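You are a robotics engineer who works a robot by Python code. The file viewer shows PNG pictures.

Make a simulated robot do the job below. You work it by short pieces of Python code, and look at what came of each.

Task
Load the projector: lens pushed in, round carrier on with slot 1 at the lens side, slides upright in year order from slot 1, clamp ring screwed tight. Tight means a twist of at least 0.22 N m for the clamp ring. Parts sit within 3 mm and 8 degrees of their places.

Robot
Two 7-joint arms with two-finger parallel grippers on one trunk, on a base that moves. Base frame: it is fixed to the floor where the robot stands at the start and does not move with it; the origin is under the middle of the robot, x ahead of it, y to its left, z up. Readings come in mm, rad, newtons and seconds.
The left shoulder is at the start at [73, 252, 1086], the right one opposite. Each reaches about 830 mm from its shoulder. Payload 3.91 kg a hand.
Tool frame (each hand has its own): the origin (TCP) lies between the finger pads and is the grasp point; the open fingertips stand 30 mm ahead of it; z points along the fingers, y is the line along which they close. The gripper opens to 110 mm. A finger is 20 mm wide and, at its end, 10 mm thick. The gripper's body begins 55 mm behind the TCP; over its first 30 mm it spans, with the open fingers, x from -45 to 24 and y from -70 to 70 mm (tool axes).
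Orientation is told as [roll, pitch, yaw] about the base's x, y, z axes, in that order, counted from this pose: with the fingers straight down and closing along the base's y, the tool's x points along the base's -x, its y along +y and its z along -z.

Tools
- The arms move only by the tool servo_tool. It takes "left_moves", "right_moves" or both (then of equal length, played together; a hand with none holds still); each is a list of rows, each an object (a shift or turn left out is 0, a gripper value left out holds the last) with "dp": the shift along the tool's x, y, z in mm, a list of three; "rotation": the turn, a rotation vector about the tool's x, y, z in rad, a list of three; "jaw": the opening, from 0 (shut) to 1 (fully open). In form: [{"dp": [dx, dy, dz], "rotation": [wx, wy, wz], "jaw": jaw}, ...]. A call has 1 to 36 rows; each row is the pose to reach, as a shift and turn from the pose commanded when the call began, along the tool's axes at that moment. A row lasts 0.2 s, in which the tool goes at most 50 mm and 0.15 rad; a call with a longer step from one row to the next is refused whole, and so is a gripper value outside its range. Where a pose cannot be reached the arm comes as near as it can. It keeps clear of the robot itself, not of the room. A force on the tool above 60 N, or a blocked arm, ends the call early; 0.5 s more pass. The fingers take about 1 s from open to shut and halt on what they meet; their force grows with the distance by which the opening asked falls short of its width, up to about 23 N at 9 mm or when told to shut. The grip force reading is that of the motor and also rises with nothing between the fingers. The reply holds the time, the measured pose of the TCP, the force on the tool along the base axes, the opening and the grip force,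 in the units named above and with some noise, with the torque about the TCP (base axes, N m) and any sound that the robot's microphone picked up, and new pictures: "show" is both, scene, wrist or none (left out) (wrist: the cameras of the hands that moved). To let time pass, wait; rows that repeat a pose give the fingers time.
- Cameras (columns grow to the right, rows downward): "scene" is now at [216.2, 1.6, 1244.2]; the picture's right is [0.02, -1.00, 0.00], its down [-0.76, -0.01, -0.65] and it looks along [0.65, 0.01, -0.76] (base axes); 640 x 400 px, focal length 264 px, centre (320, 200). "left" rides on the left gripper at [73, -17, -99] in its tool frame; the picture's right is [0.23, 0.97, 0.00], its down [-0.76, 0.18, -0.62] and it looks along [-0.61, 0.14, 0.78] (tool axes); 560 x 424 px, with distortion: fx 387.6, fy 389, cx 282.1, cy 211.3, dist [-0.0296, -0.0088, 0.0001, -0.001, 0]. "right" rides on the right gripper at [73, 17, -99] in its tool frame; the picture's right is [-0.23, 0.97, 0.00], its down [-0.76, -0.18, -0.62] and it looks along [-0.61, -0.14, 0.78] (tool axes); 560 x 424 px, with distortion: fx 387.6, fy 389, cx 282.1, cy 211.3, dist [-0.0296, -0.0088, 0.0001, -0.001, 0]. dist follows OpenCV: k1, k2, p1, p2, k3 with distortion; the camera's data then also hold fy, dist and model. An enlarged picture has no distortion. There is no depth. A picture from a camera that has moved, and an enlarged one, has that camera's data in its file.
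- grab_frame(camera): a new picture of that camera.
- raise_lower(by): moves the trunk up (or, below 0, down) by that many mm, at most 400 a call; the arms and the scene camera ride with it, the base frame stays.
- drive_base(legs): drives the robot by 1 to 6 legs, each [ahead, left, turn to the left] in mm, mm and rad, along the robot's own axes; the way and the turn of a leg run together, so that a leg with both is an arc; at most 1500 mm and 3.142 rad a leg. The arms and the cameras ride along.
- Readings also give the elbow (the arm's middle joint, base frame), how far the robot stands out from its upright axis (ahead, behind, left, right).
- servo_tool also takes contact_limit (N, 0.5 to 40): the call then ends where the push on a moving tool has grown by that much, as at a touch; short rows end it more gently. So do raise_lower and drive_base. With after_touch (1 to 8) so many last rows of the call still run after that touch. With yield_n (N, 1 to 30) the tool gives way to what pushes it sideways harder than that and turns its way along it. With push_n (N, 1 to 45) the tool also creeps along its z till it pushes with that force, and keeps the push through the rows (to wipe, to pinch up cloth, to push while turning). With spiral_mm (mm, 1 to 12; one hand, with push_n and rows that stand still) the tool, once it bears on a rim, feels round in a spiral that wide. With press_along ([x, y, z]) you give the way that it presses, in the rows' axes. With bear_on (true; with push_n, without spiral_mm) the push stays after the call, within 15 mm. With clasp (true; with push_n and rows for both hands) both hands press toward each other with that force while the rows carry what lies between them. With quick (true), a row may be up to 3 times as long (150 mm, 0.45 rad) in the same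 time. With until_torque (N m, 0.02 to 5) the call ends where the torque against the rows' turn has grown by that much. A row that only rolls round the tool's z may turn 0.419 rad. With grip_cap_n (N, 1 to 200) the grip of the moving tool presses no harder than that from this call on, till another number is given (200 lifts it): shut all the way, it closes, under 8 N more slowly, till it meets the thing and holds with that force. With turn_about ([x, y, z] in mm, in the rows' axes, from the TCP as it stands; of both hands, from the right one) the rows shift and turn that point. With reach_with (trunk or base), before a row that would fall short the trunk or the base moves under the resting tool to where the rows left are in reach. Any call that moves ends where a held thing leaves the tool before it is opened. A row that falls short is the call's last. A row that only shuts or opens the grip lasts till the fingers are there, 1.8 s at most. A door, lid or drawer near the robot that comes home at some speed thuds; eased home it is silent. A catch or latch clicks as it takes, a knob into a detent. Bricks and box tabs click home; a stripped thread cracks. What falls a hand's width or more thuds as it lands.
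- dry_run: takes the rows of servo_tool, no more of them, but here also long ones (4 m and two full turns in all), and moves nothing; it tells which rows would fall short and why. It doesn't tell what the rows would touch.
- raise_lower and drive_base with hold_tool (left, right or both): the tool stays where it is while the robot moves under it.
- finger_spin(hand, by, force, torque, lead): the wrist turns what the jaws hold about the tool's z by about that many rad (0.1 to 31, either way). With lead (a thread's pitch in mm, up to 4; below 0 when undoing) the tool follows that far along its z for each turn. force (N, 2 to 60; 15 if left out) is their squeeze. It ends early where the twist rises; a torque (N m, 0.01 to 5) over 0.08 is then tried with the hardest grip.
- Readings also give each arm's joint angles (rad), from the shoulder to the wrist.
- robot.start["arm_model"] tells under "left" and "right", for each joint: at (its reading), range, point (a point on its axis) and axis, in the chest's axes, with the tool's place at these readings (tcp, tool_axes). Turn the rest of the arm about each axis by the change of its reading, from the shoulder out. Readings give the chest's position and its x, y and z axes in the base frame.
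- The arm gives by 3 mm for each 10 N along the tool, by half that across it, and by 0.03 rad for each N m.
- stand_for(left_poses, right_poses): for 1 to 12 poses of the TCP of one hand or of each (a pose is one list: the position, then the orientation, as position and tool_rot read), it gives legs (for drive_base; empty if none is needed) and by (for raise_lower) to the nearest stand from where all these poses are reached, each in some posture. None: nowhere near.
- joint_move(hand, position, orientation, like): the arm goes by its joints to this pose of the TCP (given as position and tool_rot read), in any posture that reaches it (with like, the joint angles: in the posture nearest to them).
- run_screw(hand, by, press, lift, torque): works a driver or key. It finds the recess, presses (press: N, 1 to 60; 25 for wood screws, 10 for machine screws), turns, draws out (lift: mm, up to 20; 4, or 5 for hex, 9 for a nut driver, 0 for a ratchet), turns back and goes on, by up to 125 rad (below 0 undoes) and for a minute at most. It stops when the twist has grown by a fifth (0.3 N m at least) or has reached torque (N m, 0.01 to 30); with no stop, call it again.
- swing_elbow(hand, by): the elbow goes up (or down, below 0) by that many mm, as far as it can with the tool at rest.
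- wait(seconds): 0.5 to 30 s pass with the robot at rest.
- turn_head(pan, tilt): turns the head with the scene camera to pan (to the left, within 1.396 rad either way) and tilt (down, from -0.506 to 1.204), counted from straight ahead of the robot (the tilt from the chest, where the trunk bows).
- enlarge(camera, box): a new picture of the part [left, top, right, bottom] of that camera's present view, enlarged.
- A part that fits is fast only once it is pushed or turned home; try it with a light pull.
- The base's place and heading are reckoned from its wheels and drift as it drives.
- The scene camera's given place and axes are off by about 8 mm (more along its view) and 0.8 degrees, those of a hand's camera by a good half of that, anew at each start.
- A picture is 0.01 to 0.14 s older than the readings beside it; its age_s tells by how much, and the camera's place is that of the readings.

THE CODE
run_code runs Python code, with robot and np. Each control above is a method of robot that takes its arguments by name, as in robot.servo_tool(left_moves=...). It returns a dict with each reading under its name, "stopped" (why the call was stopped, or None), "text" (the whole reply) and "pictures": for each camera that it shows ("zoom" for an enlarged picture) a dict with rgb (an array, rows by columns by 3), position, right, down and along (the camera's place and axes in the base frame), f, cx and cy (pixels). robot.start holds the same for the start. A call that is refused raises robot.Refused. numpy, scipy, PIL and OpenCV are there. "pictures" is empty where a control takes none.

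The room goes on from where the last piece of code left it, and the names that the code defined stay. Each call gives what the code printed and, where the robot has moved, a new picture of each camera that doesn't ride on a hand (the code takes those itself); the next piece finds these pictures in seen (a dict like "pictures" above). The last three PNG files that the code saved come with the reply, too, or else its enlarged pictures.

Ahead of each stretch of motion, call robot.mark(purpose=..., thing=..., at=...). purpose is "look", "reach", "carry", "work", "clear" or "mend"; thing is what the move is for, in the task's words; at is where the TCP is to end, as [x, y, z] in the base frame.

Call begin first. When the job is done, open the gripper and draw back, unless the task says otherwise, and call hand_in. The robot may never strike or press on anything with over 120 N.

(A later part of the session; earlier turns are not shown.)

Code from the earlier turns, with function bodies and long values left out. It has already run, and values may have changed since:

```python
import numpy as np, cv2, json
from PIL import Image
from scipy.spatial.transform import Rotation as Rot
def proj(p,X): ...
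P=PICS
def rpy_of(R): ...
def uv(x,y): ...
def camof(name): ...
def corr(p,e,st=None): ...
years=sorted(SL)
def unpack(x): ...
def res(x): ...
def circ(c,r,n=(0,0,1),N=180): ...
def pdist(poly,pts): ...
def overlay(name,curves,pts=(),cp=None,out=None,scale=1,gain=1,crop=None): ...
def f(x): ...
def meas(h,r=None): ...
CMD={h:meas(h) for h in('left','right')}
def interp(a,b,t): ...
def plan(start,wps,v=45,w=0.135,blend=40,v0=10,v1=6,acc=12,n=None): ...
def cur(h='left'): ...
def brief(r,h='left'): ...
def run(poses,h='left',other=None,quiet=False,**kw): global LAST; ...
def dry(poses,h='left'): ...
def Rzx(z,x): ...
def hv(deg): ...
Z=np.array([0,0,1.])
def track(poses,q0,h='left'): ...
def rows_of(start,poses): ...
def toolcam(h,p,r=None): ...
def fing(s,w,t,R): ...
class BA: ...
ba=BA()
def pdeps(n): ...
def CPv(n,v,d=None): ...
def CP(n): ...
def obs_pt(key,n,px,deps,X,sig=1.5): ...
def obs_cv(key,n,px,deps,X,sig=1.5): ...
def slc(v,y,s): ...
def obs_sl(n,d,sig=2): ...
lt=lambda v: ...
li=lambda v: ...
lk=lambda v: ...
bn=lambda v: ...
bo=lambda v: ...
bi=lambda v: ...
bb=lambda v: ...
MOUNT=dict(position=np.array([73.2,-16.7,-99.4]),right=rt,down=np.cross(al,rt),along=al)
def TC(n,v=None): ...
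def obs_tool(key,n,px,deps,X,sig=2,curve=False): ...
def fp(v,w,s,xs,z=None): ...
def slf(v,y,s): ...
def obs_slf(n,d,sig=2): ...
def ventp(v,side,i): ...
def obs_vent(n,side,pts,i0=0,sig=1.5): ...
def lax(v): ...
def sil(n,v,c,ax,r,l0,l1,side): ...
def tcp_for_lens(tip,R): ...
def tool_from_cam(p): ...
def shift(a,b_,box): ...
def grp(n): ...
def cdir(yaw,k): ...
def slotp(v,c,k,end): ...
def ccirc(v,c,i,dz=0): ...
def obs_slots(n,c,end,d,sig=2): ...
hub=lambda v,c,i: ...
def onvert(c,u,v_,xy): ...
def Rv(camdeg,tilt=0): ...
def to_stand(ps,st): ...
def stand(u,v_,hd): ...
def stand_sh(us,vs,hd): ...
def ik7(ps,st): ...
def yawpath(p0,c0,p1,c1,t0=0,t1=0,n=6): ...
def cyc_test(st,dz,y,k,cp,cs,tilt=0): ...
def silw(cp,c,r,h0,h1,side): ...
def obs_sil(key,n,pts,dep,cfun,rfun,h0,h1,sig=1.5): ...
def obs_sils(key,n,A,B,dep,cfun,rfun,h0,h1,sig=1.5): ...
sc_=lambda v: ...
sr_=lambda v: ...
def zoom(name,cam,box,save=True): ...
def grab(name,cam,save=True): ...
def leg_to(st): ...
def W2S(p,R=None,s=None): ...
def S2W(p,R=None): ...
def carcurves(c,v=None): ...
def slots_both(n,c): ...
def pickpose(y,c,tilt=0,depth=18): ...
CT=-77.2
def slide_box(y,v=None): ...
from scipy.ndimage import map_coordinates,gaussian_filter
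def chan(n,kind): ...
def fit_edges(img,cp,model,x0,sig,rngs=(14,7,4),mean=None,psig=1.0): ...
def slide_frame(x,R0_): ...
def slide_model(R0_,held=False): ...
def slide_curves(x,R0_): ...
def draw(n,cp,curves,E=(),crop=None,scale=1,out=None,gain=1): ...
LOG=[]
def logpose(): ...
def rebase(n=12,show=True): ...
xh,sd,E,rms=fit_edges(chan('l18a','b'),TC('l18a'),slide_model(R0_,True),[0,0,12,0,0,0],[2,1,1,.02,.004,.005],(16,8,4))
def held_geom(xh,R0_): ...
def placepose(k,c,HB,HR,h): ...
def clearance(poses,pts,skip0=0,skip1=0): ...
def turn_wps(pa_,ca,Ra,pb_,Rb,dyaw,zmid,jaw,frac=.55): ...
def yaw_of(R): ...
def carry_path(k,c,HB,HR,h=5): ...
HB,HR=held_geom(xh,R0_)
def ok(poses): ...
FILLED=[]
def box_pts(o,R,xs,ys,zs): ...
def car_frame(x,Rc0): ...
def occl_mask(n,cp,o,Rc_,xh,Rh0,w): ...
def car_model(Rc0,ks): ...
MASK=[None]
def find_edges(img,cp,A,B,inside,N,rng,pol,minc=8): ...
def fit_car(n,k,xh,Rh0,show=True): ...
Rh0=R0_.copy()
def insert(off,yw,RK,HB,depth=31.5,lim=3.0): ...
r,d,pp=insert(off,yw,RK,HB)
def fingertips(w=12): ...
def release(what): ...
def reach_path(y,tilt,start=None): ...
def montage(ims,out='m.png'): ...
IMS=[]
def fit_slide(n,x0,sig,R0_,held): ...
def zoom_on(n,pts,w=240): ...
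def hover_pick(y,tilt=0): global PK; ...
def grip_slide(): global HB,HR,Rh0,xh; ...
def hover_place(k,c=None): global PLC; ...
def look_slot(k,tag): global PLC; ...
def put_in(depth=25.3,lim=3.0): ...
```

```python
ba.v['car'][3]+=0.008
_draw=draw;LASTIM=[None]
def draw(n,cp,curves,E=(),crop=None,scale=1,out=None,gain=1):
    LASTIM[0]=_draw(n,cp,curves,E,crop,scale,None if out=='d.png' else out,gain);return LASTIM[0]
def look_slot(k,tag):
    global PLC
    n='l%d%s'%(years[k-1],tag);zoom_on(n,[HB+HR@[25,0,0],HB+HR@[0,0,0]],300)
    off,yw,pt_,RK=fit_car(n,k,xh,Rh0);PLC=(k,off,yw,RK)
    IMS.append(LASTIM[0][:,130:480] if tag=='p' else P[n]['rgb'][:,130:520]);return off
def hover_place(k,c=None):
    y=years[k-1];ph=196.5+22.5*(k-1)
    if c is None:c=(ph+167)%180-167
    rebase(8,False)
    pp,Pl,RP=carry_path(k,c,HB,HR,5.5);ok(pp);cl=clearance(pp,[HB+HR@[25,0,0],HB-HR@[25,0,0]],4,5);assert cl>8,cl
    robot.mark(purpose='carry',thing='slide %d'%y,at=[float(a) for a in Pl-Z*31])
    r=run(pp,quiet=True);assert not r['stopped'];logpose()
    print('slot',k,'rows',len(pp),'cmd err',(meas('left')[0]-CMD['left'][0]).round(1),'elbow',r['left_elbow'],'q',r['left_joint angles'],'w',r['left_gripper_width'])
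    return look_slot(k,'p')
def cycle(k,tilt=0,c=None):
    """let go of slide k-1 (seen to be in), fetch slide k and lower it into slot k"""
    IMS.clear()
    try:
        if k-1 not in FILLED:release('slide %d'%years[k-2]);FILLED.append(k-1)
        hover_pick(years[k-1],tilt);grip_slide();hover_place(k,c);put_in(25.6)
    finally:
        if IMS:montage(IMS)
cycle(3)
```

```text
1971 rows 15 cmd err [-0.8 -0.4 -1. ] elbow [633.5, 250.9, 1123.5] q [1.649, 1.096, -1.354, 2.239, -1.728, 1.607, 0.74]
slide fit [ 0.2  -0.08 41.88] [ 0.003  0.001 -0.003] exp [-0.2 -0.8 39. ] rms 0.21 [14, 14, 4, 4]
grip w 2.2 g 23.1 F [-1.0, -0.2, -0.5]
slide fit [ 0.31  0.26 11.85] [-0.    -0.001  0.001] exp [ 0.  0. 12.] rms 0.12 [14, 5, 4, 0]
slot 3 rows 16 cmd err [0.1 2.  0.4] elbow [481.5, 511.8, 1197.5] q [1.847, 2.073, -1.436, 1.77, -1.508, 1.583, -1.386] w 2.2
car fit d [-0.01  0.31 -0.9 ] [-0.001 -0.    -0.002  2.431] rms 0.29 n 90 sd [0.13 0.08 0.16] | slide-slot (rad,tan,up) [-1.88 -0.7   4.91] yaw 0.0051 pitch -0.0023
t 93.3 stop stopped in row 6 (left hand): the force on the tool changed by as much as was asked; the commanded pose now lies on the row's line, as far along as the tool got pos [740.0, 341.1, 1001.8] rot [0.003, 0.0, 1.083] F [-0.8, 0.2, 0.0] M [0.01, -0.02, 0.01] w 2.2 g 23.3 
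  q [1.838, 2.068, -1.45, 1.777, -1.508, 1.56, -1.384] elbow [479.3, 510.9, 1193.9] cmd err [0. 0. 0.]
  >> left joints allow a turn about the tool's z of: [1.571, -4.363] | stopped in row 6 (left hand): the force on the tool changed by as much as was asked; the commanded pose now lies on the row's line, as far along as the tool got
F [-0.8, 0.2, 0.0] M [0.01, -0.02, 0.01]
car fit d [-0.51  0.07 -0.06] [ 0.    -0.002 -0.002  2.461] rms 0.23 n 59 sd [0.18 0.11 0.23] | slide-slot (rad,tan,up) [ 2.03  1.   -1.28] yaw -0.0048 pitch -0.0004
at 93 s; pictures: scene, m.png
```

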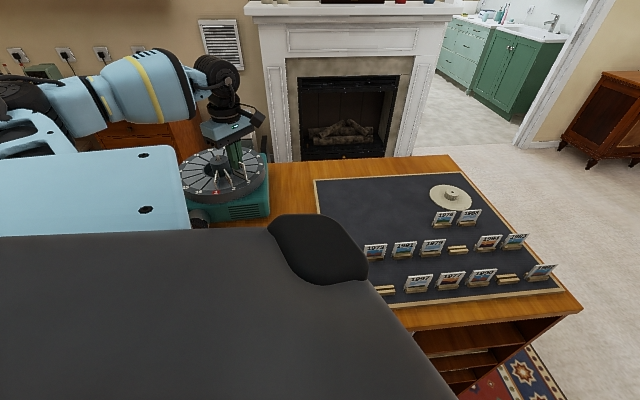

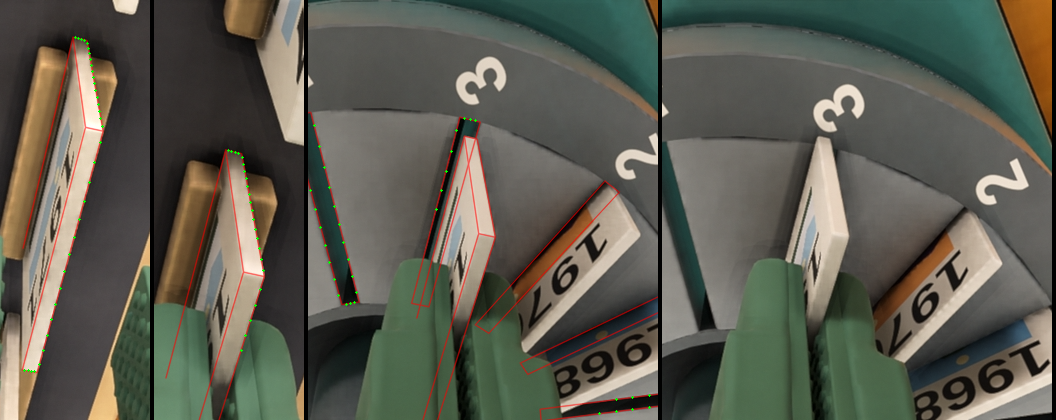

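```python
for l in LOG[-10:]:print(l[0].round(),(l[2]-l[0]).round(1),Rot.from_matrix(l[3]@l[1].T).as_rotvec().round(3))
print('now',(meas('left')[0]-CMD['left'][0]).round(1),[ (tool_from_cam(P[n])[0]).round(1) for n in('l1971p','l1971i')],LOG[-1][2],meas('left')[0])
k,off,yw,RK=PLC;p0,Rc=CMD['left']
robot.mark(purpose='mend',thing='slide 1971',at=[float(a) for a in p0-Z*25])
t1=p0-RK@np.r_[off[:2],0]+Z*3.5
IMS.clear()
r=run([(p0+Z*2.5,Rc,0),(t1,Rc,0),(t1,Rc,0)]);logpose();look_slot(3,'p');montage(IMS)
```

```text
[ 650.  101. 1057.] [ 0.3 -0.2  0.1] [-0.001 -0.     0.002]
[ 703.  388. 1008.] [0.3 0.3 0.7] [0.005 0.001 0.001]
[704. 386. 978.] [-0.2 -1.1  0.7] [ 0.001 -0.001 -0.003]
[ 638. -212.  940.] [ 0.7 -0.1  1. ] [-0.001 -0.002  0.002]
[ 638. -213.  910.] [ 0.5 -0.   0.1] [-0.001 -0.002  0.002]
[ 717.  362. 1007.] [ 0.7  0.4 -0.9] [ 0.     0.002 -0.003]
[717. 361. 978.] [-0.5  0.4 -1.1] [-0.001  0.002  0.   ]
[510. -34. 940.] [-0.5 -0.6 -0.8] [ 0.    -0.002 -0.005]
[510. -34. 910.] [-0.9  0.6  0.3] [0.001 0.001 0.005]
[ 740.  343. 1008.] [0.1 2.  0.4] [0.002 0.002 0.005]
now [0.6 0.1 0.8] [array([ 740.6,  344.8, 1009.2]), array([ 740.9,  340.3, 1003. ])] [ 739.8  345.  1008.9] [ 740.   341.1 1001.8]
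t 94.0 stop None pos [741.3, 343.0, 1004.9] rot [0.003, 0.001, 1.083] F [-0.9, 0.2, -0.3] M [0.02, 0.02, -0.03] w 2.2 g 23.1 
  q [1.836, 2.07, -1.44, 1.77, -1.504, 1.569, -1.391] elbow [482.8, 506.9, 1195.0] cmd err [ 1.8 -0.3  0.4]
  >> left joints allow a turn about the tool's z of: [1.571, -4.363]
car fit d [-0.34 -0.71  0.38] [-0.    -0.002 -0.003  2.463] rms 0.23 n 68 sd [0.16 0.1  0.21] | slide-slot (rad,tan,up) [-0.36  0.52  2.27] yaw -0.0043 pitch 0.0007
at 94 s; pictures: scene, m.png
```

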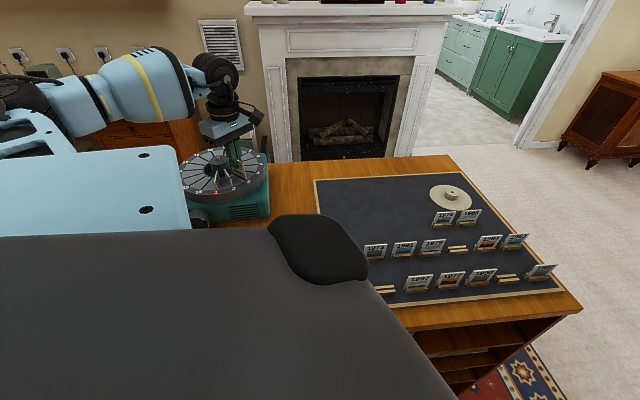

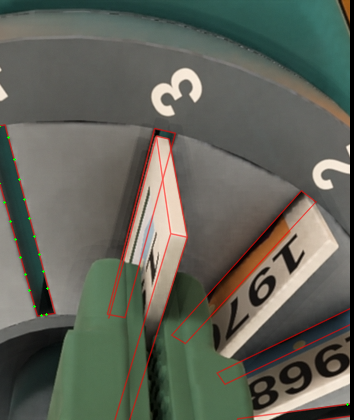

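```python
def put_in(depth=25.6,lim=3.0,gain=1.0):
    k,off,yw,RK=PLC;assert np.abs(off[:2]).max()<4 and 0<off[2]<10 and abs(yw)<.04,'slot fit'
    p0,Rc=CMD['left'];b0=p0+Rc@HB
    Rn=Rot.from_euler('z',-yw*gain).as_matrix()@Rc;b1=b0-RK@np.r_[off[:2],0]*gain-Z*off[2]
    hs=([off[2]-1.5] if off[2]>3.5 else [])+[min(2,off[2]-1),-1,-3.5,-7.5,-12,-16.5,-20.5,-23.5,-depth]
    pp=[(b1+Z*h-Rn@HB,Rn,0) for h in hs];ok(pp)
    r=run(pp,contact_limit=lim,quiet=True)
    if r['stopped']:CMD['left']=(np.r_[pp[-1][0][:2],meas('left')[0][2]-0.5],pp[-1][1])
    else:logpose()
    print('F',r['left_wrist_force'],'M',r['left_moment'],'cmd err',(meas('left')[0]-CMD['left'][0]).round(1))
    off=look_slot(k,'i');return off
IMS.clear();robot.mark(purpose='carry',thing='slide 1971',at=[float(a) for a in CMD['left'][0]-Z*28])
put_in(gain=0.3);montage(IMS)
```

```text
F [-0.8, 0.4, 0.2] M [0.0, -0.03, -0.02] cmd err [-0.5 -0.7 -0.8]
car fit d [ 0.98 -0.15  1.45] [ 0.001 -0.001  0.002  2.481] rms 0.32 n 41 sd [0.26 0.2  0.33] | slide-slot (rad,tan,up) [ -0.1   -0.99 -25.63] yaw -0.0054 pitch 0.0016
at 96 s; pictures: scene, m.png
```

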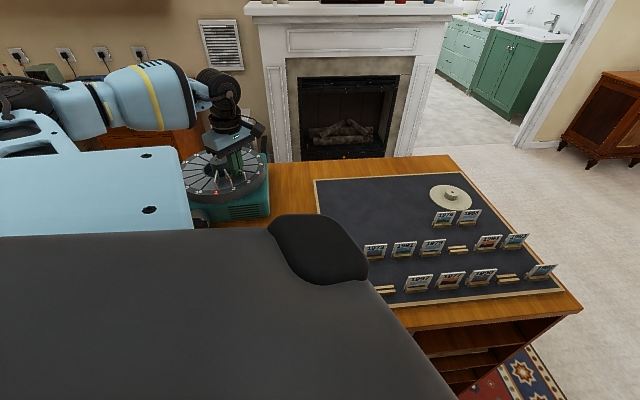

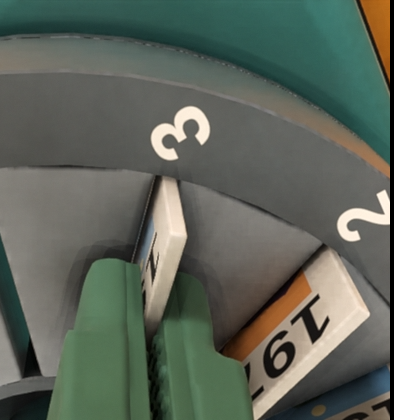

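```python
HIST=[]
def carry_path(k,c,HB,HR,h=5):
    Pl,RP=placepose(k,c,HB,HR,h);p0,Rc=CMD['left']
    dyaw=(yaw_of(RP)-yaw_of(Rc)+180)%360-180
    A=p0+Z*80;B=Pl+Z*52
    W=[(A,Rc,0,28,30),turn_wps(A,0,Rc,B,RP,dyaw,B[2]+8,0),(B,RP,0,24,40),(Pl,RP,0,0,13)]
    pp=plan(cur(),W,w=0.145,v=48,v0=5,v1=2,acc=10)
    return pp,Pl,RP
def put_in(depth=25.6,lim=3.0,ke=0.6):
    k,off,yw,RK=PLC;assert np.abs(off[:2]).max()<4 and 0<off[2]<10 and abs(yw)<.04,'slot fit'
    p0,Rc=CMD['left'];b0=p0+Rc@HB;t,R=meas('left');e=RK.T@(t+R@HB-b0);ey=Rot.from_matrix(R@Rc.T).as_rotvec()[2]
    cor=-(off-ke*e);print('servo e (rad,tan,up)',e.round(2),'correction',cor[:2].round(2))
    Rn=Rot.from_euler('z',-(yw-ke*ey)).as_matrix()@Rc;b1=b0+RK@cor
    h0=-cor[2]
    hs=([h0-1.5] if h0>3.5 else [])+[min(2,h0-1),-.5,-3.5,-7.5,-12,-16.5,-20.5,-23.5,-depth]
    pp=[(b1+Z*h-Rn@HB,Rn,0) for h in hs];ok(pp)
    r=run(pp,contact_limit=lim,quiet=True)
    if r['stopped']:CMD['left']=(np.r_[pp[-1][0][:2],meas('left')[0][2]-0.5],pp[-1][1])
    else:logpose()
    t,R=meas('left');e2=RK.T@(t+R@HB-CMD['left'][0]-CMD['left'][1]@HB)
    print('F',r['left_wrist_force'],'M',r['left_moment'],'servo e',e2.round(2))
    o2=look_slot(k,'i');HIST.append((k,off,e,cor,o2,e2));return o2
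cycle(4)
```

```text
1973 rows 14 cmd err [0.2 0.3 1.2] elbow [630.6, 293.8, 1141.0] q [1.676, 1.241, -1.363, 2.079, -1.693, 1.553, 0.447]
slide fit [ 0.07  1.67 42.31] [ 0.003 -0.001 -0.006] exp [ 0.3  0.4 41.2] rms 0.11 [14, 14, 4, 4]
grip w 2.2 g 23.4 F [0.5, -0.3, 0.5]
slide fit [-0.38  0.06 12.07] [ 0.    -0.001  0.001] exp [ 0.  0. 12.] rms 0.14 [14, 5, 4, 0]
slot 4 rows 17 cmd err [-0.1 -0.2  1.7] elbow [501.6, 495.4, 1189.2] q [1.861, 1.99, -1.44, 1.665, -1.524, 1.597, -1.021] w 2.2
car fit d [ 0.54 -0.55 -0.92] [-0.001 -0.001 -0.     2.433] rms 0.24 n 69 sd [0.2  0.11 0.34] | slide-slot (rad,tan,up) [-0.3  -0.37  6.36] yaw -0.0014 pitch 0.0021
servo e (rad,tan,up) [0.25 0.1  1.7 ] correction [0.45 0.43]
F [0.2, 0.6, 0.1] M [0.04, 0.03, -0.01] servo e [0.73 0.57 0.04]
car fit d [ 0.8  -0.49  1.11] [-0.001 -0.001 -0.001  2.46 ] rms 0.27 n 40 sd [0.27 0.21 0.37] | slide-slot (rad,tan,up) [  0.38   0.57 -24.25] yaw -0.0017 pitch 0.0015
at 108 s; pictures: scene, m.png
```

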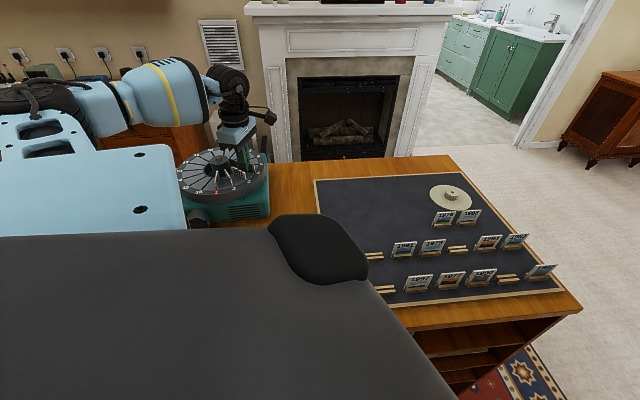

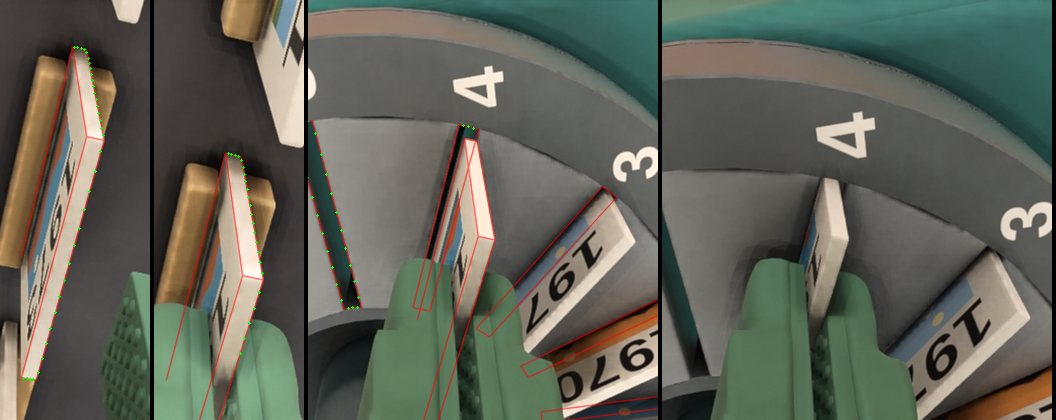

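```python
cycle(5)
```

```text
1976 rows 17 cmd err [0.8 1.1 1.8] elbow [608.3, 94.8, 1131.5] q [1.787, 0.637, -1.346, 0.979, -1.754, 1.587, -0.058]
slide fit [ 1.12  0.69 42.52] [ 0.003  0.    -0.005] exp [ 0.8  1.  41.8] rms 0.11 [14, 14, 4, 4]
grip w 2.3 g 22.7 F [1.0, 1.0, 0.6]
slide fit [ 1.16  0.09 11.98] [0.005 0.    0.   ] exp [ 0.  0. 12.] rms 0.11 [14, 5, 4, 0]
slot 5 rows 20 cmd err [-1.1  0.4 -0.5] elbow [523.6, 480.9, 1184.6] q [1.881, 1.922, -1.426, 1.527, -1.538, 1.627, -0.7] w 2.3
car fit d [0.14 0.17 0.96] [ 0.001  0.    -0.001  2.402] rms 0.27 n 76 sd [0.17 0.11 0.29] | slide-slot (rad,tan,up) [-1.12 -0.66  5.94] yaw -0.0021 pitch -0.0041
servo e (rad,tan,up) [-0.98 -0.73 -0.51] correction [0.53 0.22]
t 120.1 stop stopped in row 5 (left hand): the force on the tool changed by as much as was asked; the commanded pose now lies on the row's line, as far along as the tool got pos [796.2, 337.1, 1003.2] rot [0.002, -0.002, 1.871] F [0.0, -0.3, 0.3] M [-0.05, -0.01, 0.04] w 2.3 g 23.1 
  q [1.873, 1.916, -1.442, 1.522, -1.534, 1.604, -0.7] elbow [521.9, 479.4, 1178.9] cmd err [0. 0. 0.]
  >> left joints allow a turn about the tool's z of: [2.269, -3.665] | stopped in row 5 (left hand): the force on the tool changed by as much as was asked; the commanded pose now lies on the row's line, as far along as the tool got
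F [0.0, -0.3, 0.3] M [-0.05, -0.01, 0.04] servo e [ 0.9  -0.23  0.5 ]
car fit d [ 0.86  0.37 -0.52] [ 0.002 -0.001 -0.001  2.426] rms 0.28 n 58 sd [0.25 0.15 0.38] | slide-slot (rad,tan,up) [ 0.58  0.22 -0.34] yaw -0.0028 pitch -0.0026
at 120 s; pictures: scene, m.png
```

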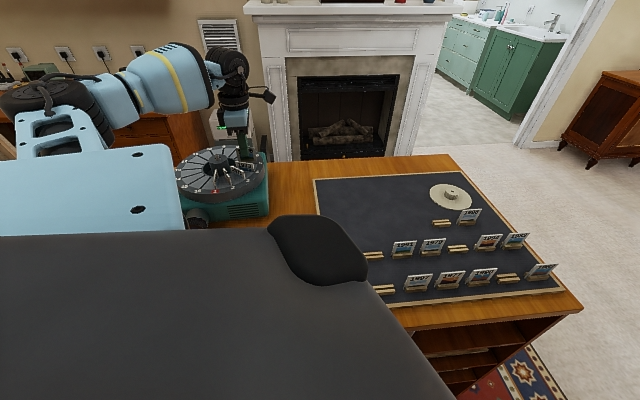

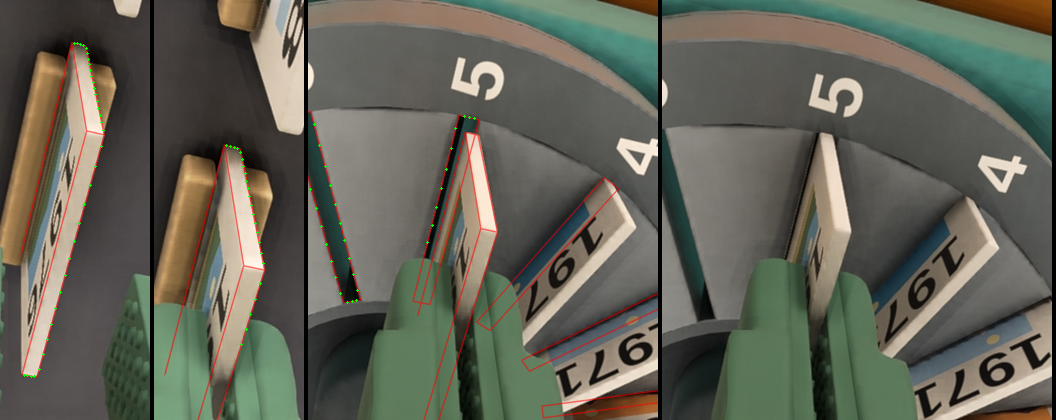

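```python
def slot_pose(b1,RK,F,s,th,d,xc,yc=0):
    Q=RK@Rot.from_rotvec([0,s*np.radians(th),0]).as_matrix()
    bc=b1+RK@np.array([s*(25+xc),yc,-d])-s*25*Q[:,0];R=Q@F@HR.T
    return (bc-R@HB,R,0)
def flipF(RK,Rs):return np.diag([1.,-1,-1]) if (RK.T@Rs)[0,0]>0 else np.diag([-1.,1,-1])
SEQ=[(7,-2,-1.5),(7,.5,-1.5),(7,2.3,-1.2),(6.5,3.2,.7),(5,4.3,.85),(3,6.5,.7),(1,10,.2),(0,14.5,0),(0,19,0),(0,23,0),(0,25.6,0)]
def put_in(s=1,lim=5.0,ke=0.6,pre=()):
    k,off,yw,RK=PLC;assert np.abs(off[:2]).max()<6 and -2<off[2]<14 and abs(yw)<.04,'slot fit'
    p0,Rc=CMD['left'];b0=p0+Rc@HB;t,R=meas('left');e=RK.T@(t+R@HB-b0)
    b1=b0-RK@(off-ke*e);F=flipF(RK,Rc@HR)
    pp=[slot_pose(b1,RK,F,s,*a) for a in list(pre)+SEQ];ok(pp)
    r=run(pp,contact_limit=lim,quiet=True)
    if r['stopped']:
        t,R=meas('left');dense=[interp(a,b_,u) for a,b_ in zip(pp[:-1],pp[1:]) for u in np.linspace(0,1,10)]
        j=np.argmin([np.linalg.norm(a[0]-t)+150*np.linalg.norm(Rot.from_matrix(a[1].T@R).as_rotvec()) for a in dense]);CMD['left']=dense[j][:2]
    else:logpose()
    t,R=meas('left');e2=RK.T@(t+R@HB-CMD['left'][0]-CMD['left'][1]@HB)
    print('servo e',e.round(2),'->',e2.round(2),'F',r['left_wrist_force'],'M',r['left_moment'])
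    o2=look_slot(k,'i');HIST.append((k,off,e,o2,e2));return o2
IMS.clear();robot.mark(purpose='mend',thing='slide 1976',at=[float(a) for a in CMD['left'][0]-Z*25])
put_in(1,pre=[(2,-1.5,0),(5,-2,-1)]);montage(IMS)
```

```text
servo e [ 0.9  -0.23  0.5 ] -> [ 0.15 -0.12 -0.74] F [-0.3, 0.5, -0.1] M [0.01, 0.01, 0.01]
car fit d [ 0.28 -0.07  0.05] [-0.001 -0.    -0.001  2.429] rms 0.28 n 40 sd [0.26 0.21 0.36] | slide-slot (rad,tan,up) [  0.35  -0.28 -26.02] yaw 0.0027 pitch -0.0015
at 123 s; pictures: scene, m.png
```

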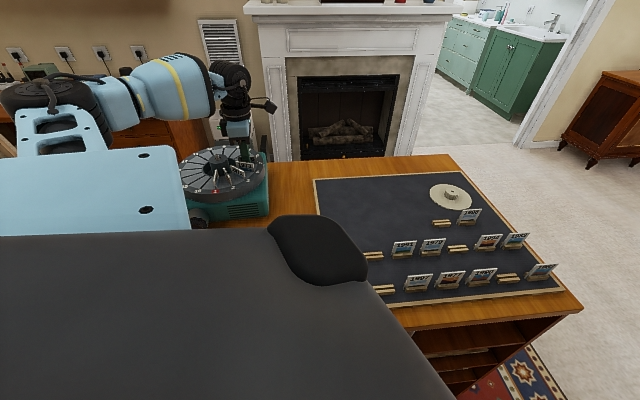

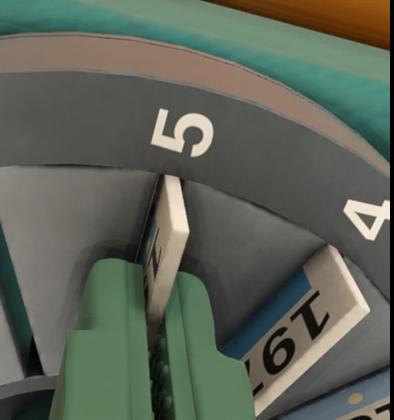

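```python
def placepose(k,c,HB,HR,h):
    global SIDE
    cr=ba.v['car'];ph=np.degrees(cr[3])+22.5*(k-1);m=int(np.round((c-ph)/180));SIDE=1 if m%2==0 else -1
    b1,RK=W2S(cr[:3]+cdir(cr[3],k)*74.5,Rot.from_euler('z',np.radians(ph)).as_matrix())
    F=np.diag([1.,-1,-1]) if SIDE>0 else np.diag([-1.,1,-1])
    return slot_pose(b1,RK,F,SIDE,7,-h,-1.5)[:2]
def hover_place(k,c=None):
    y=years[k-1];ph=196.5+22.5*(k-1)
    if c is None:c=(ph+167)%180-167
    rebase(8,False)
    pp,Pl,RP=carry_path(k,c,HB,HR,4.5);ok(pp);cl=clearance(pp,[HB+HR@[25,0,0],HB-HR@[25,0,0]],4,6);assert cl>8,cl
    robot.mark(purpose='carry',thing='slide %d'%y,at=[float(a) for a in Pl-Z*33])
    r=run(pp,quiet=True);assert not r['stopped'];logpose()
    print('slot',k,'rows',len(pp),'cmd err',(meas('left')[0]-CMD['left'][0]).round(1),'elbow',r['left_elbow'],'q',r['left_joint angles'],'w',r['left_gripper_width'])
    return look_slot(k,'p')
def cycle(k,tilt=0,c=None):
    IMS.clear()
    try:
        if k-1 not in FILLED:release('slide %d'%years[k-2]);FILLED.append(k-1)
        hover_pick(years[k-1],tilt);grip_slide();hover_place(k,c);put_in(SIDE)
    finally:
        if IMS:montage(IMS)
cycle(6)
```

```text
1977 rows 17 cmd err [-0.9 -0.3 -1.5] elbow [625.1, 130.2, 1123.4] q [1.785, 0.759, -1.435, 1.742, -1.705, 1.595, 0.592]
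slide fit [ 0.38  0.57 39.47] [ 0.003  0.    -0.004] exp [-0.2 -1.1 38.5] rms 0.12 [14, 14, 4, 4]
grip w 2.5 g 23.3 F [1.4, 1.2, 0.5]
slide fit [ 0.58  0.05 12.13] [ 0.003 -0.001  0.   ] exp [ 0.  0. 12.] rms 0.15 [14, 5, 4, 0]
slot 6 rows 21 cmd err [-1.2 -0.  -0.2] elbow [556.3, 449.8, 1182.3] q [1.824, 1.782, -1.37, 1.304, -1.599, 1.738, -0.391] w 2.5
car fit d [ 0.02  1.34 -0.54] [-0.001 -0.001 -0.001  2.419] rms 0.24 n 71 sd [0.21 0.11 0.36] | slide-slot (rad,tan,up) [-2.28  0.62  6.87] yaw 0.0033 pitch -0.1229
servo e [-0.87 -0.79 -0.21] -> [-0.94  0.26 -1.71] F [-0.1, 0.4, 0.0] M [0.0, -0.01, 0.0]
car fit d [0.04 0.16 0.56] [-0.002 -0.    -0.001  2.446] rms 0.29 n 41 sd [0.26 0.21 0.35] | slide-slot (rad,tan,up) [ -0.56  -0.55 -26.16] yaw 0.0039 pitch -0.0002
at 136 s; pictures: scene, m.png
```

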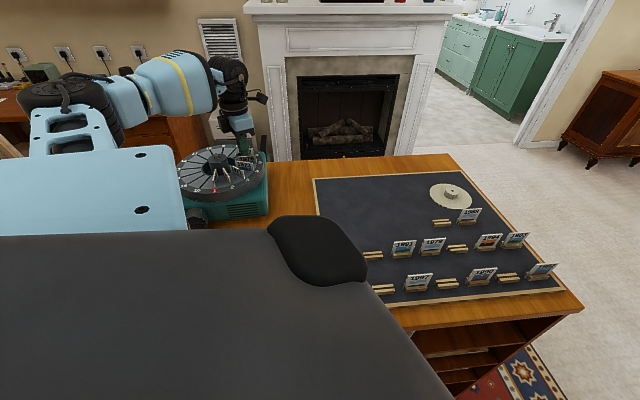

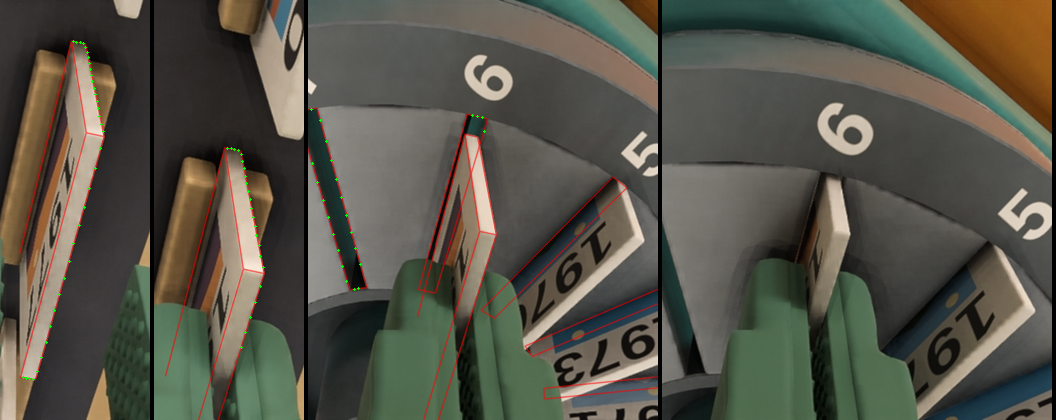

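```python
cycle(7)
```

```text
1979 rows 17 cmd err [-0.7 -0.8 -2.4] elbow [635.1, 159.8, 1131.0] q [1.82, 0.857, -1.447, 1.597, -1.677, 1.567, 0.356]
slide fit [-0.94 -0.21 39.01] [ 0.001 -0.    -0.006] exp [-0.7 -1.  37.6] rms 0.11 [14, 14, 4, 4]
grip w 2.4 g 23.3 F [1.5, -0.3, 0.5]
slide fit [ 1.3  -0.1  12.58] [ 0.005 -0.002  0.001] exp [ 0.  0. 12.] rms 0.19 [14, 5, 4, 0]
slot 7 rows 21 cmd err [1.  1.5 0.5] elbow [565.4, 433.6, 1177.0] q [1.922, 1.723, -1.424, 1.091, -1.614, 1.773, -0.154] w 2.4
car fit d [-1.01 -0.27 -0.8 ] [ 0.001 -0.    -0.001  2.447] rms 0.16 n 73 sd [0.22 0.11 0.38] | slide-slot (rad,tan,up) [-0.18  1.31  7.14] yaw 0.0029 pitch -0.1212
servo e [0.23 1.62 0.45] -> [0.91 1.63 0.32] F [-0.9, -0.2, -0.4] M [0.01, 0.02, -0.01]
car fit d [ 0.45 -0.67 -0.2 ] [-0.002  0.    -0.001  2.49 ] rms 0.27 n 41 sd [0.25 0.21 0.35] | slide-slot (rad,tan,up) [ -0.54   0.79 -24.75] yaw 0.0026 pitch 0.0036
at 149 s; pictures: scene, m.png
```

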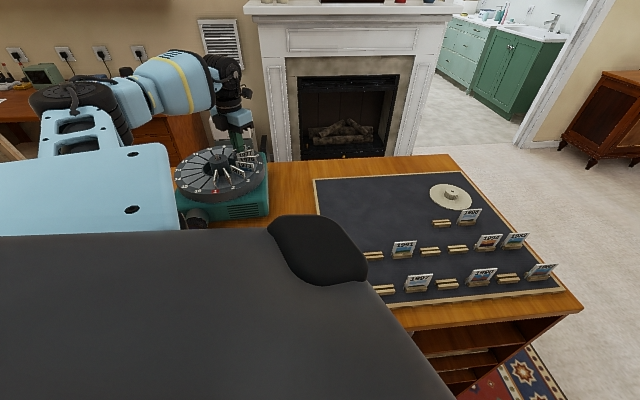

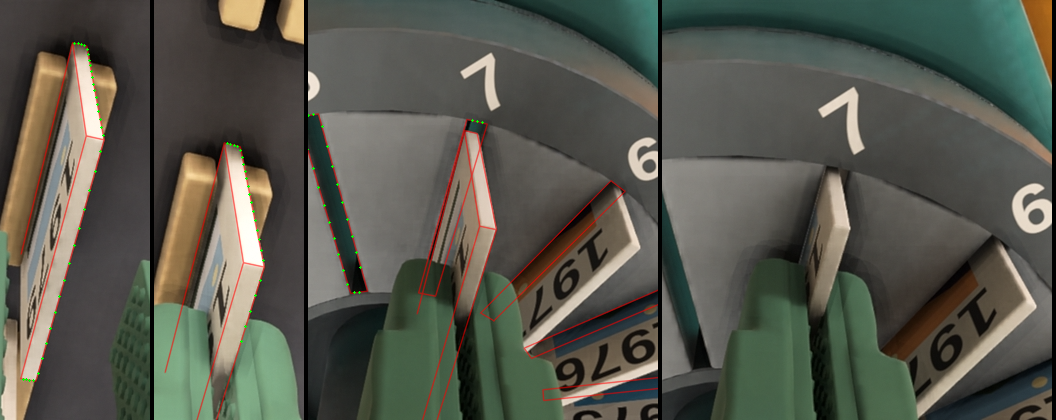

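```python
CAMPOS=TC('l17')['position']
def slide_model(R0_,held=False):
    def m(x):
        o,R=slide_frame(x,R0_);f=lambda *a:o+R@np.array(a,float);X,Y,Z_=R.T
        L=[]
        if NEARFACE:L=[(f(25,1.5,2),f(25,1.5,48),-Y,14,1),(f(23,1.5,0),f(13 if held else -23,1.5,0),-Y,5 if held else 14,1),(f(25,-1,50),f(25,1,50),-Z_,4,1)]
        else:L=[(f(25,-1.5,4),f(25,-1.5,46),-X,12,1),(f(23,1.5,0),f(10 if held else -23,1.5,0),-Y,6 if held else 14,1),(f(25,-1,0),f(25,1,0),-X,4,1)]
        if not held:L.append((f(-25,-1,0),f(-25,1,0),X,4,1))
        return L
    return m
def fit_slide(n,x0,sig,R0_,held):
    global NEARFACE
    o,R=slide_frame(np.array(x0,float),R0_);dx=(CAMPOS-o)@R[:,0]-25;NEARFACE=dx>6
    cp=TC(n);x,sd,E,rms=fit_edges(chan(n,'b'),cp,slide_model(R0_,held),x0,sig,(16,8,4))
    print('slide fit',x[:3].round(2),x[3:].round(3),'exp',np.array(x0[:3]).round(1),'rms %.2f'%rms,[len(e) for e in E],'cam dx %.0f'%dx)
    q=np.concatenate([proj(cp,c) for c in slide_curves(x,R0_)[:2]]);m=int(np.clip(q[:,0].mean(),80,480))
    IMS.append(draw(n,cp,slide_curves(x,R0_),E,(m-75,0,m+75,420)))
    return x,rms,[len(e) for e in E]
pp,G,RG,dp_=reach_path(1982,22);print(len(pp),dry(pp+[(G,RG,0.2)])['text'],G,clearance(pp,fingertips(),3,2))
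```

```text
22 every row is in reach [ 584.31  -352.239  911.991] 41.3
at 149 s; pictures: scene
```

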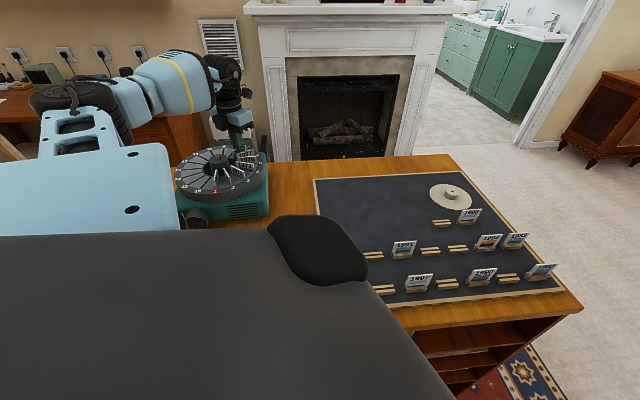

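```python
IMS.clear()
try:
    release('slide 1979');FILLED.append(7);hover_pick(1982,22);grip_slide()
finally:montage(IMS)
```

```text
1982 rows 22 cmd err [-1.5 -1.  -0.4] elbow [569.8, 24.0, 1128.7] q [1.85, 0.401, -1.494, 1.121, -1.826, 1.18, 0.365]
slide fit [-3.9  -1.38 43.78] [-0.005 -0.001 -0.002] exp [-5.5 -1.7 41.7] rms 0.20 [12, 14, 4, 4] cam dx -3
grip w 2.0 g 23.1 F [1.4, -0.9, 0.3]
slide fit [ 5.46 -0.08 15.71] [-0.007 -0.002 -0.   ] exp [ 5.8  0.  15.6] rms 0.17 [12, 6, 4] cam dx -4
at 156 s; pictures: scene, m.png
```

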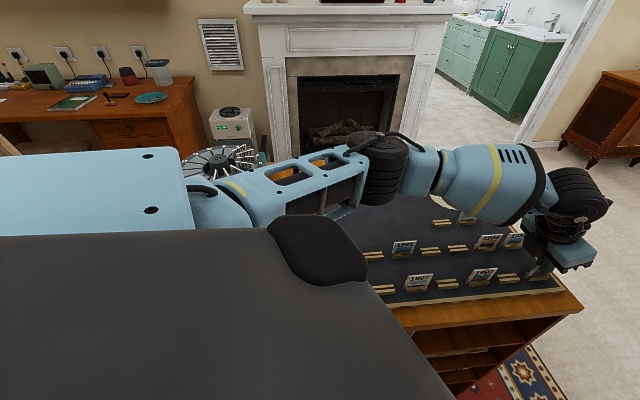

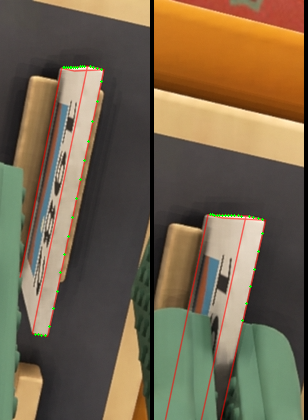

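```python
def settle_held():
    global xh,HB,HR
    xh=xh.copy();xh[1]=0.03;xh[3]=0.001;xh[5]=0;HB,HR=held_geom(xh,Rh0)
IMS.clear();settle_held()
try:
    hover_place(8);put_in(SIDE)
finally:montage(IMS)
```

```text
slot 8 rows 26 cmd err [ 0.8 -1.4  1.1] elbow [501.0, 493.2, 1164.3] q [2.028, 1.998, -1.506, 1.433, -1.679, 1.422, 0.304] w 2.0
car fit d [ 0.75  1.25 -0.23] [ 0.001  0.001 -0.001  2.453] rms 0.25 n 63 sd [0.2  0.14 0.34] | slide-slot (rad,tan,up) [-1.11 -0.44  8.2 ] yaw -0.0020 pitch -0.1222
servo e [ 0.86 -1.6   1.05] -> [ 1.18 -0.35  0.78] F [-3.6, -0.7, 1.3] M [0.0, 0.1, 0.0]
car fit d [0.27 0.99 1.09] [-0.003  0.001 -0.     2.464] rms 0.34 n 40 sd [0.26 0.22 0.36] | slide-slot (rad,tan,up) [  0.83   0.31 -23.93] yaw 0.0027 pitch -0.0014
at 165 s; pictures: scene, m.png
```

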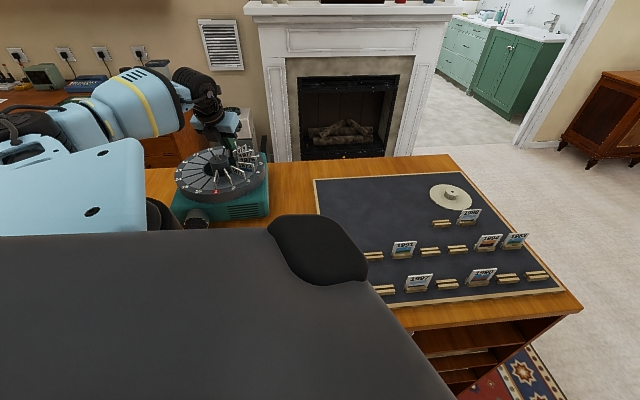

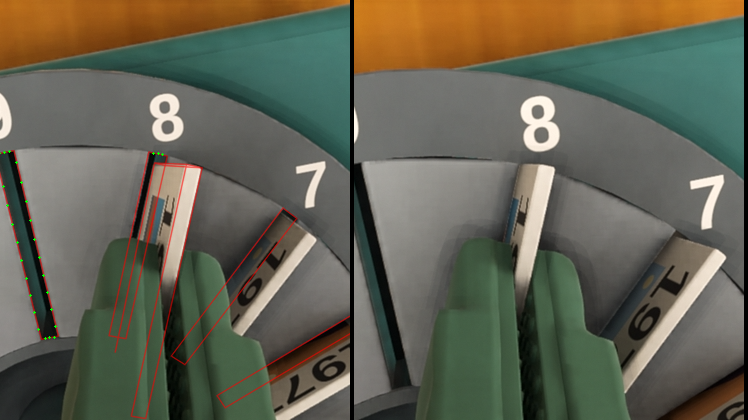

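```python
def cycle(k,tilt=0,c=None):
    IMS.clear()
    try:
        pp,G,RG,dp_=reach_path(years[k-1],tilt);ok(pp+[(G,RG,0.2)])
        if k-1 not in FILLED:release('slide %d'%years[k-2]);FILLED.append(k-1)
        hover_pick(years[k-1],tilt);grip_slide();settle_held();hover_place(k,c);put_in(SIDE)
    finally:
        if IMS:montage(IMS)
cycle(9,28,16.7)
```

```text
1983 rows 21 cmd err [ 0.6 -1.6  0.8] elbow [591.3, 60.0, 1135.1] q [1.857, 0.527, -1.539, 1.059, -1.731, 1.007, 0.18]
slide fit [-5.92 -0.33 44.32] [-0.002 -0.    -0.027] exp [-8.6  0.2 42.5] rms 0.62 [12, 12, 4, 3] cam dx -18
grip w 1.9 g 23.2 F [0.7, 0.3, 0.0]
slide fit [ 8.6  -0.06 16.59] [-0.001 -0.     0.   ] exp [ 7.3 -0.  16.3] rms 0.16 [12, 6, 4] cam dx -20
slot 9 rows 26 cmd err [0.3 0.5 0.1] elbow [485.1, 505.1, 1148.0] q [2.147, 2.066, -1.576, 1.538, -1.897, 1.438, 0.728] w 1.9
car fit d [-0.73  0.69  0.16] [0.    0.001 0.    2.466] rms 0.28 n 56 sd [0.27 0.18 0.36] | slide-slot (rad,tan,up) [-0.53  0.91  8.01] yaw 0.0002 pitch -0.1271
t 180.1 stop stopped in row 11 (left hand): the force on the tool changed by as much as was asked; the commanded pose now lies on the row's line, as far along as the tool got pos [830.5, 426.2, 976.3] rot [-0.002, 0.488, -2.842] F [0.2, -0.5, -0.5] M [0.02, -0.02, 0.02] w 1.9 g 23.1 
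  q [2.175, 2.145, -1.707, 1.674, -2.032, 1.272, 0.843] elbow [463.8, 520.9, 1133.2] cmd err [0. 0. 0.]
  >> left joints allow a turn about the tool's z of: [4.014, -2.443] | stopped in row 11 (left hand): the force on the tool changed by as much as was asked; the commanded pose now lies on the row's line, as far along as the tool got
servo e [0.15 0.24 0.07] -> [ 0.57  0.85 -0.  ] F [0.2, -0.5, -0.5] M [0.02, -0.02, 0.02]
car fit d [ 0.05  0.48 -0.2 ] [0.001 0.001 0.    2.463] rms 0.38 n 41 sd [0.27 0.19 0.35] | slide-slot (rad,tan,up) [ -0.06   0.52 -25.65] yaw -0.0009 pitch -0.0020
at 180 s; pictures: scene, m.png
```

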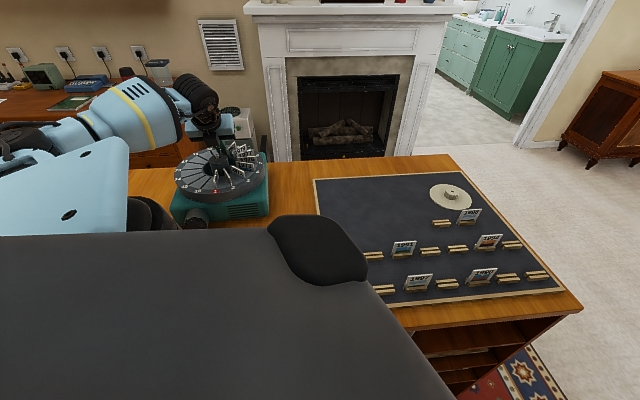

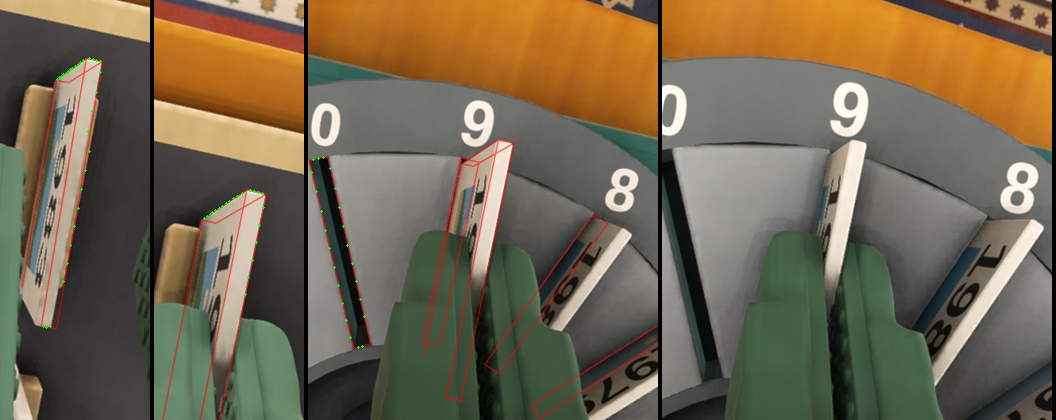

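```python
def carry_path(k,c,HB,HR,h=5):
    Pl,RP=placepose(k,c,HB,HR,h);p0,Rc=CMD['left']
    dyaw=(yaw_of(RP)-yaw_of(Rc)+180)%360-180
    for up in(0,8,16,24):
        A=p0+Z*(80+up);B=Pl+Z*(52+up*.5)
        W=[(A,Rc,0,28,30),turn_wps(A,0,Rc,B,RP,dyaw,B[2]+8+up*.5,0,.55-up*.005),(B,RP,0,24,40),(Pl,RP,0,0,13)]
        pp=plan(cur(),W,w=0.145,v=48,v0=5,v1=2,acc=10)
        if clearance(densify(pp),[HB+HR@[25,0,0],HB-HR@[25,0,0],HB],20,30)>13:break
    return pp,Pl,RP
def densify(pp):return [interp(a,b_,u) for a,b_ in zip(pp[:-1],pp[1:]) for u in np.linspace(0,1,6)[:-1]]
pp,G,RG,dp_=reach_path(1985,0);print(clearance(densify(pp),fingertips(),15,10))
cycle(10)
```

```text
33.0
1985 rows 17 cmd err [ 0.4 -0.5  1.1] elbow [626.8, 310.1, 1162.3] q [1.916, 1.3, -1.672, 2.45, -1.702, 1.482, 0.78]
slide fit [-1.1   0.78 42.17] [-0.     0.    -0.004] exp [-0.6  0.2 41.1] rms 0.16 [14, 14, 4, 4] cam dx 52
grip w 2.4 g 22.9 F [-0.5, -0.6, 0.6]
slide fit [ 0.61  0.19 11.71] [-0.     0.001  0.001] exp [ 0.  0. 12.] rms 0.10 [14, 5, 4] cam dx 51
slot 10 rows 20 cmd err [-1.   0.4 -1.5] elbow [504.3, 493.5, 1199.9] q [1.775, 1.991, -1.421, 1.3, -1.588, 1.491, -2.166] w 2.4
car fit d [-0.48 -1.37  0.31] [ 0.    -0.003  0.003  2.172] rms 0.80 n 65 sd [0.13 0.18 0.44] | slide-slot (rad,tan,up) [0.51 2.17 6.03] yaw 0.0004 pitch 0.1225
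servo e [-0.31  0.8  -1.47] -> [ 1.31  0.03 -0.08] F [0.0, -0.8, 0.1] M [-0.02, 0.02, -0.01]
car fit d [-0.27 -0.8   0.88] [0.001 0.    0.    2.454] rms 0.23 n 38 sd [0.18 0.27 0.59] | slide-slot (rad,tan,up) [  1.76  -0.88 -24.16] yaw -0.0016 pitch 0.0113
at 193 s; pictures: scene, m.png
```

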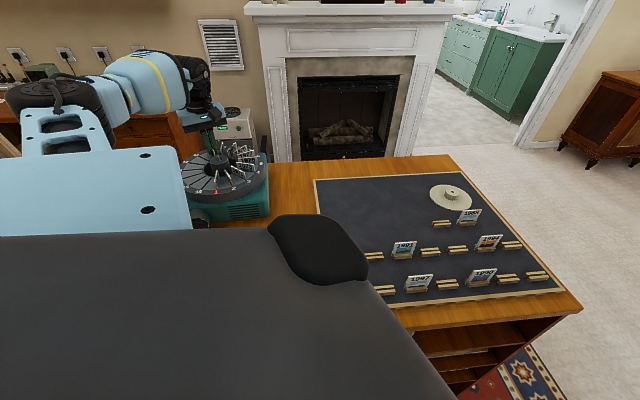

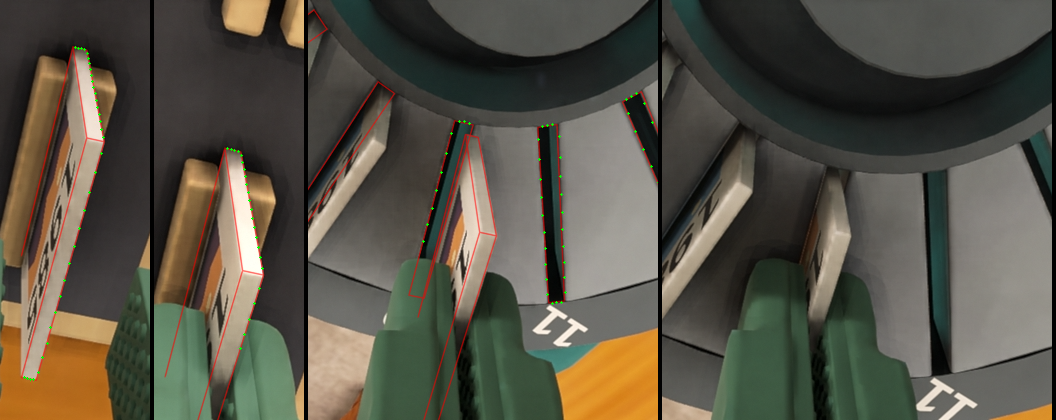

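```python
def car_model(Rc0,ks):
    ri,ro,rw,hw=48.95,100.04,44.76,2.45
    def m(x):
        o,R=car_frame(x,Rc0);L=[]
        for k in ks:
            Rk=R@Rot.from_euler('z',(k-1)*np.pi/8).as_matrix();f=lambda a,b_:o+Rk@np.array([a,b_,0.]);X,Y,_=Rk.T
            if k not in FILLED_:L+=[(f(ri+3,hw),f(ro-3,hw),Y,12,1),(f(ri+3,-hw),f(ro-3,-hw),-Y,12,1),(f(ro,-1.2),f(ro,1.2),X,3,1),(f(ri,-1.2),f(ri,1.2),-X,3,1)]
            if INWARD:
                for da in(-7.5,0,7.5):
                    Q=Rk@Rot.from_euler('z',np.radians(da)).as_matrix();L.append((o+Q@[x[6],-1.2,0],o+Q@[x[6],1.2,0],Q[:,0],2,1))
        return L
    return m
def fit_car(n,k,xh,Rh0,pose=None,filled=None):
    global INWARD,FILLED_
    FILLED_=list(FILLED if filled is None else filled)
    t,R=pose or meas('left');cr=ba.v['car'];pc,Rc_=W2S(cr[:3],Rot.from_euler('z',cr[3]).as_matrix())
    o0=R.T@(pc-t);Rc0=R.T@Rc_;cp=TC(n);ks=[(k-1+d)%16+1 for d in range(-4,5)];INWARD=o0[0]>0
    MASK[0]=occl_mask(n,cp,o0,Rc0,xh,Rh0,2.4)
    im=gaussian_filter(np.log(P[n]['rgb'][...,0].astype(np.float32)+45)*120,.7)
    x=np.r_[o0,0,0,0,RW[0]]
    x,sd,E,rms=fit_edges(im,cp,car_model(Rc0,ks),x,[1.5,1.5,1.2,.003,.002,.002,RW[1]],(10,5,3));MASK[0]=None
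    o,Rf=car_frame(x,Rc0);Rk=Rf@Rot.from_euler('z',(k-1)*np.pi/8).as_matrix();sc=o+Rk@[74.5,0,0]
    HB,HR=held_geom(xh,Rh0);off=Rk.T@(HB-sc);rel=Rk.T@HR
    yaw=np.arctan(rel[1,0]/rel[0,0]);pitch=np.arctan(rel[2,0]/rel[0,0])
    print('car fit d',(x[:3]-o0).round(2),x[3:].round(3),'rms %.2f n %d'%(rms,sum(map(len,E))),'sd',sd[:3].round(2),'| slide-slot (rad,tan,up)',off.round(2),'yaw %.4f pitch %.4f'%(yaw,pitch))
    cs=[]
    for kk in ks:
        Q=Rf@Rot.from_euler('z',(kk-1)*np.pi/8).as_matrix();cs.append(o+np.array([(48.95,2.45,0),(100.04,2.45,0),(100.04,-2.45,0),(48.95,-2.45,0),(48.95,2.45,0)])@Q.T)
    draw(n,cp,cs+slide_curves(xh,Rh0),E)
    return off,yaw,pitch,R@Rk
RW=[44.76,.4]
fit_car('l1985p',10,xh,Rh0,LOG[-2][2:]);a_=LASTIM[0]
fit_car('l1985i',10,xh,Rh0);montage([a_,LASTIM[0]])
```

```text
car fit d [-0.43 -1.37 -0.04] [ 0.003 -0.001  0.002 45.001] rms 0.55 n 99 sd [0.11 0.09 0.34] | slide-slot (rad,tan,up) [0.61 1.96 5.83] yaw -0.0023 pitch 0.1244
car fit d [-0.3  -0.88  0.72] [ 0.002  0.     0.    45.133] rms 0.24 n 72 sd [0.13 0.11 0.4 ] | slide-slot (rad,tan,up) [  1.74  -0.86 -24.33] yaw -0.0025 pitch 0.0113
at 193 s; pictures: m.png
```

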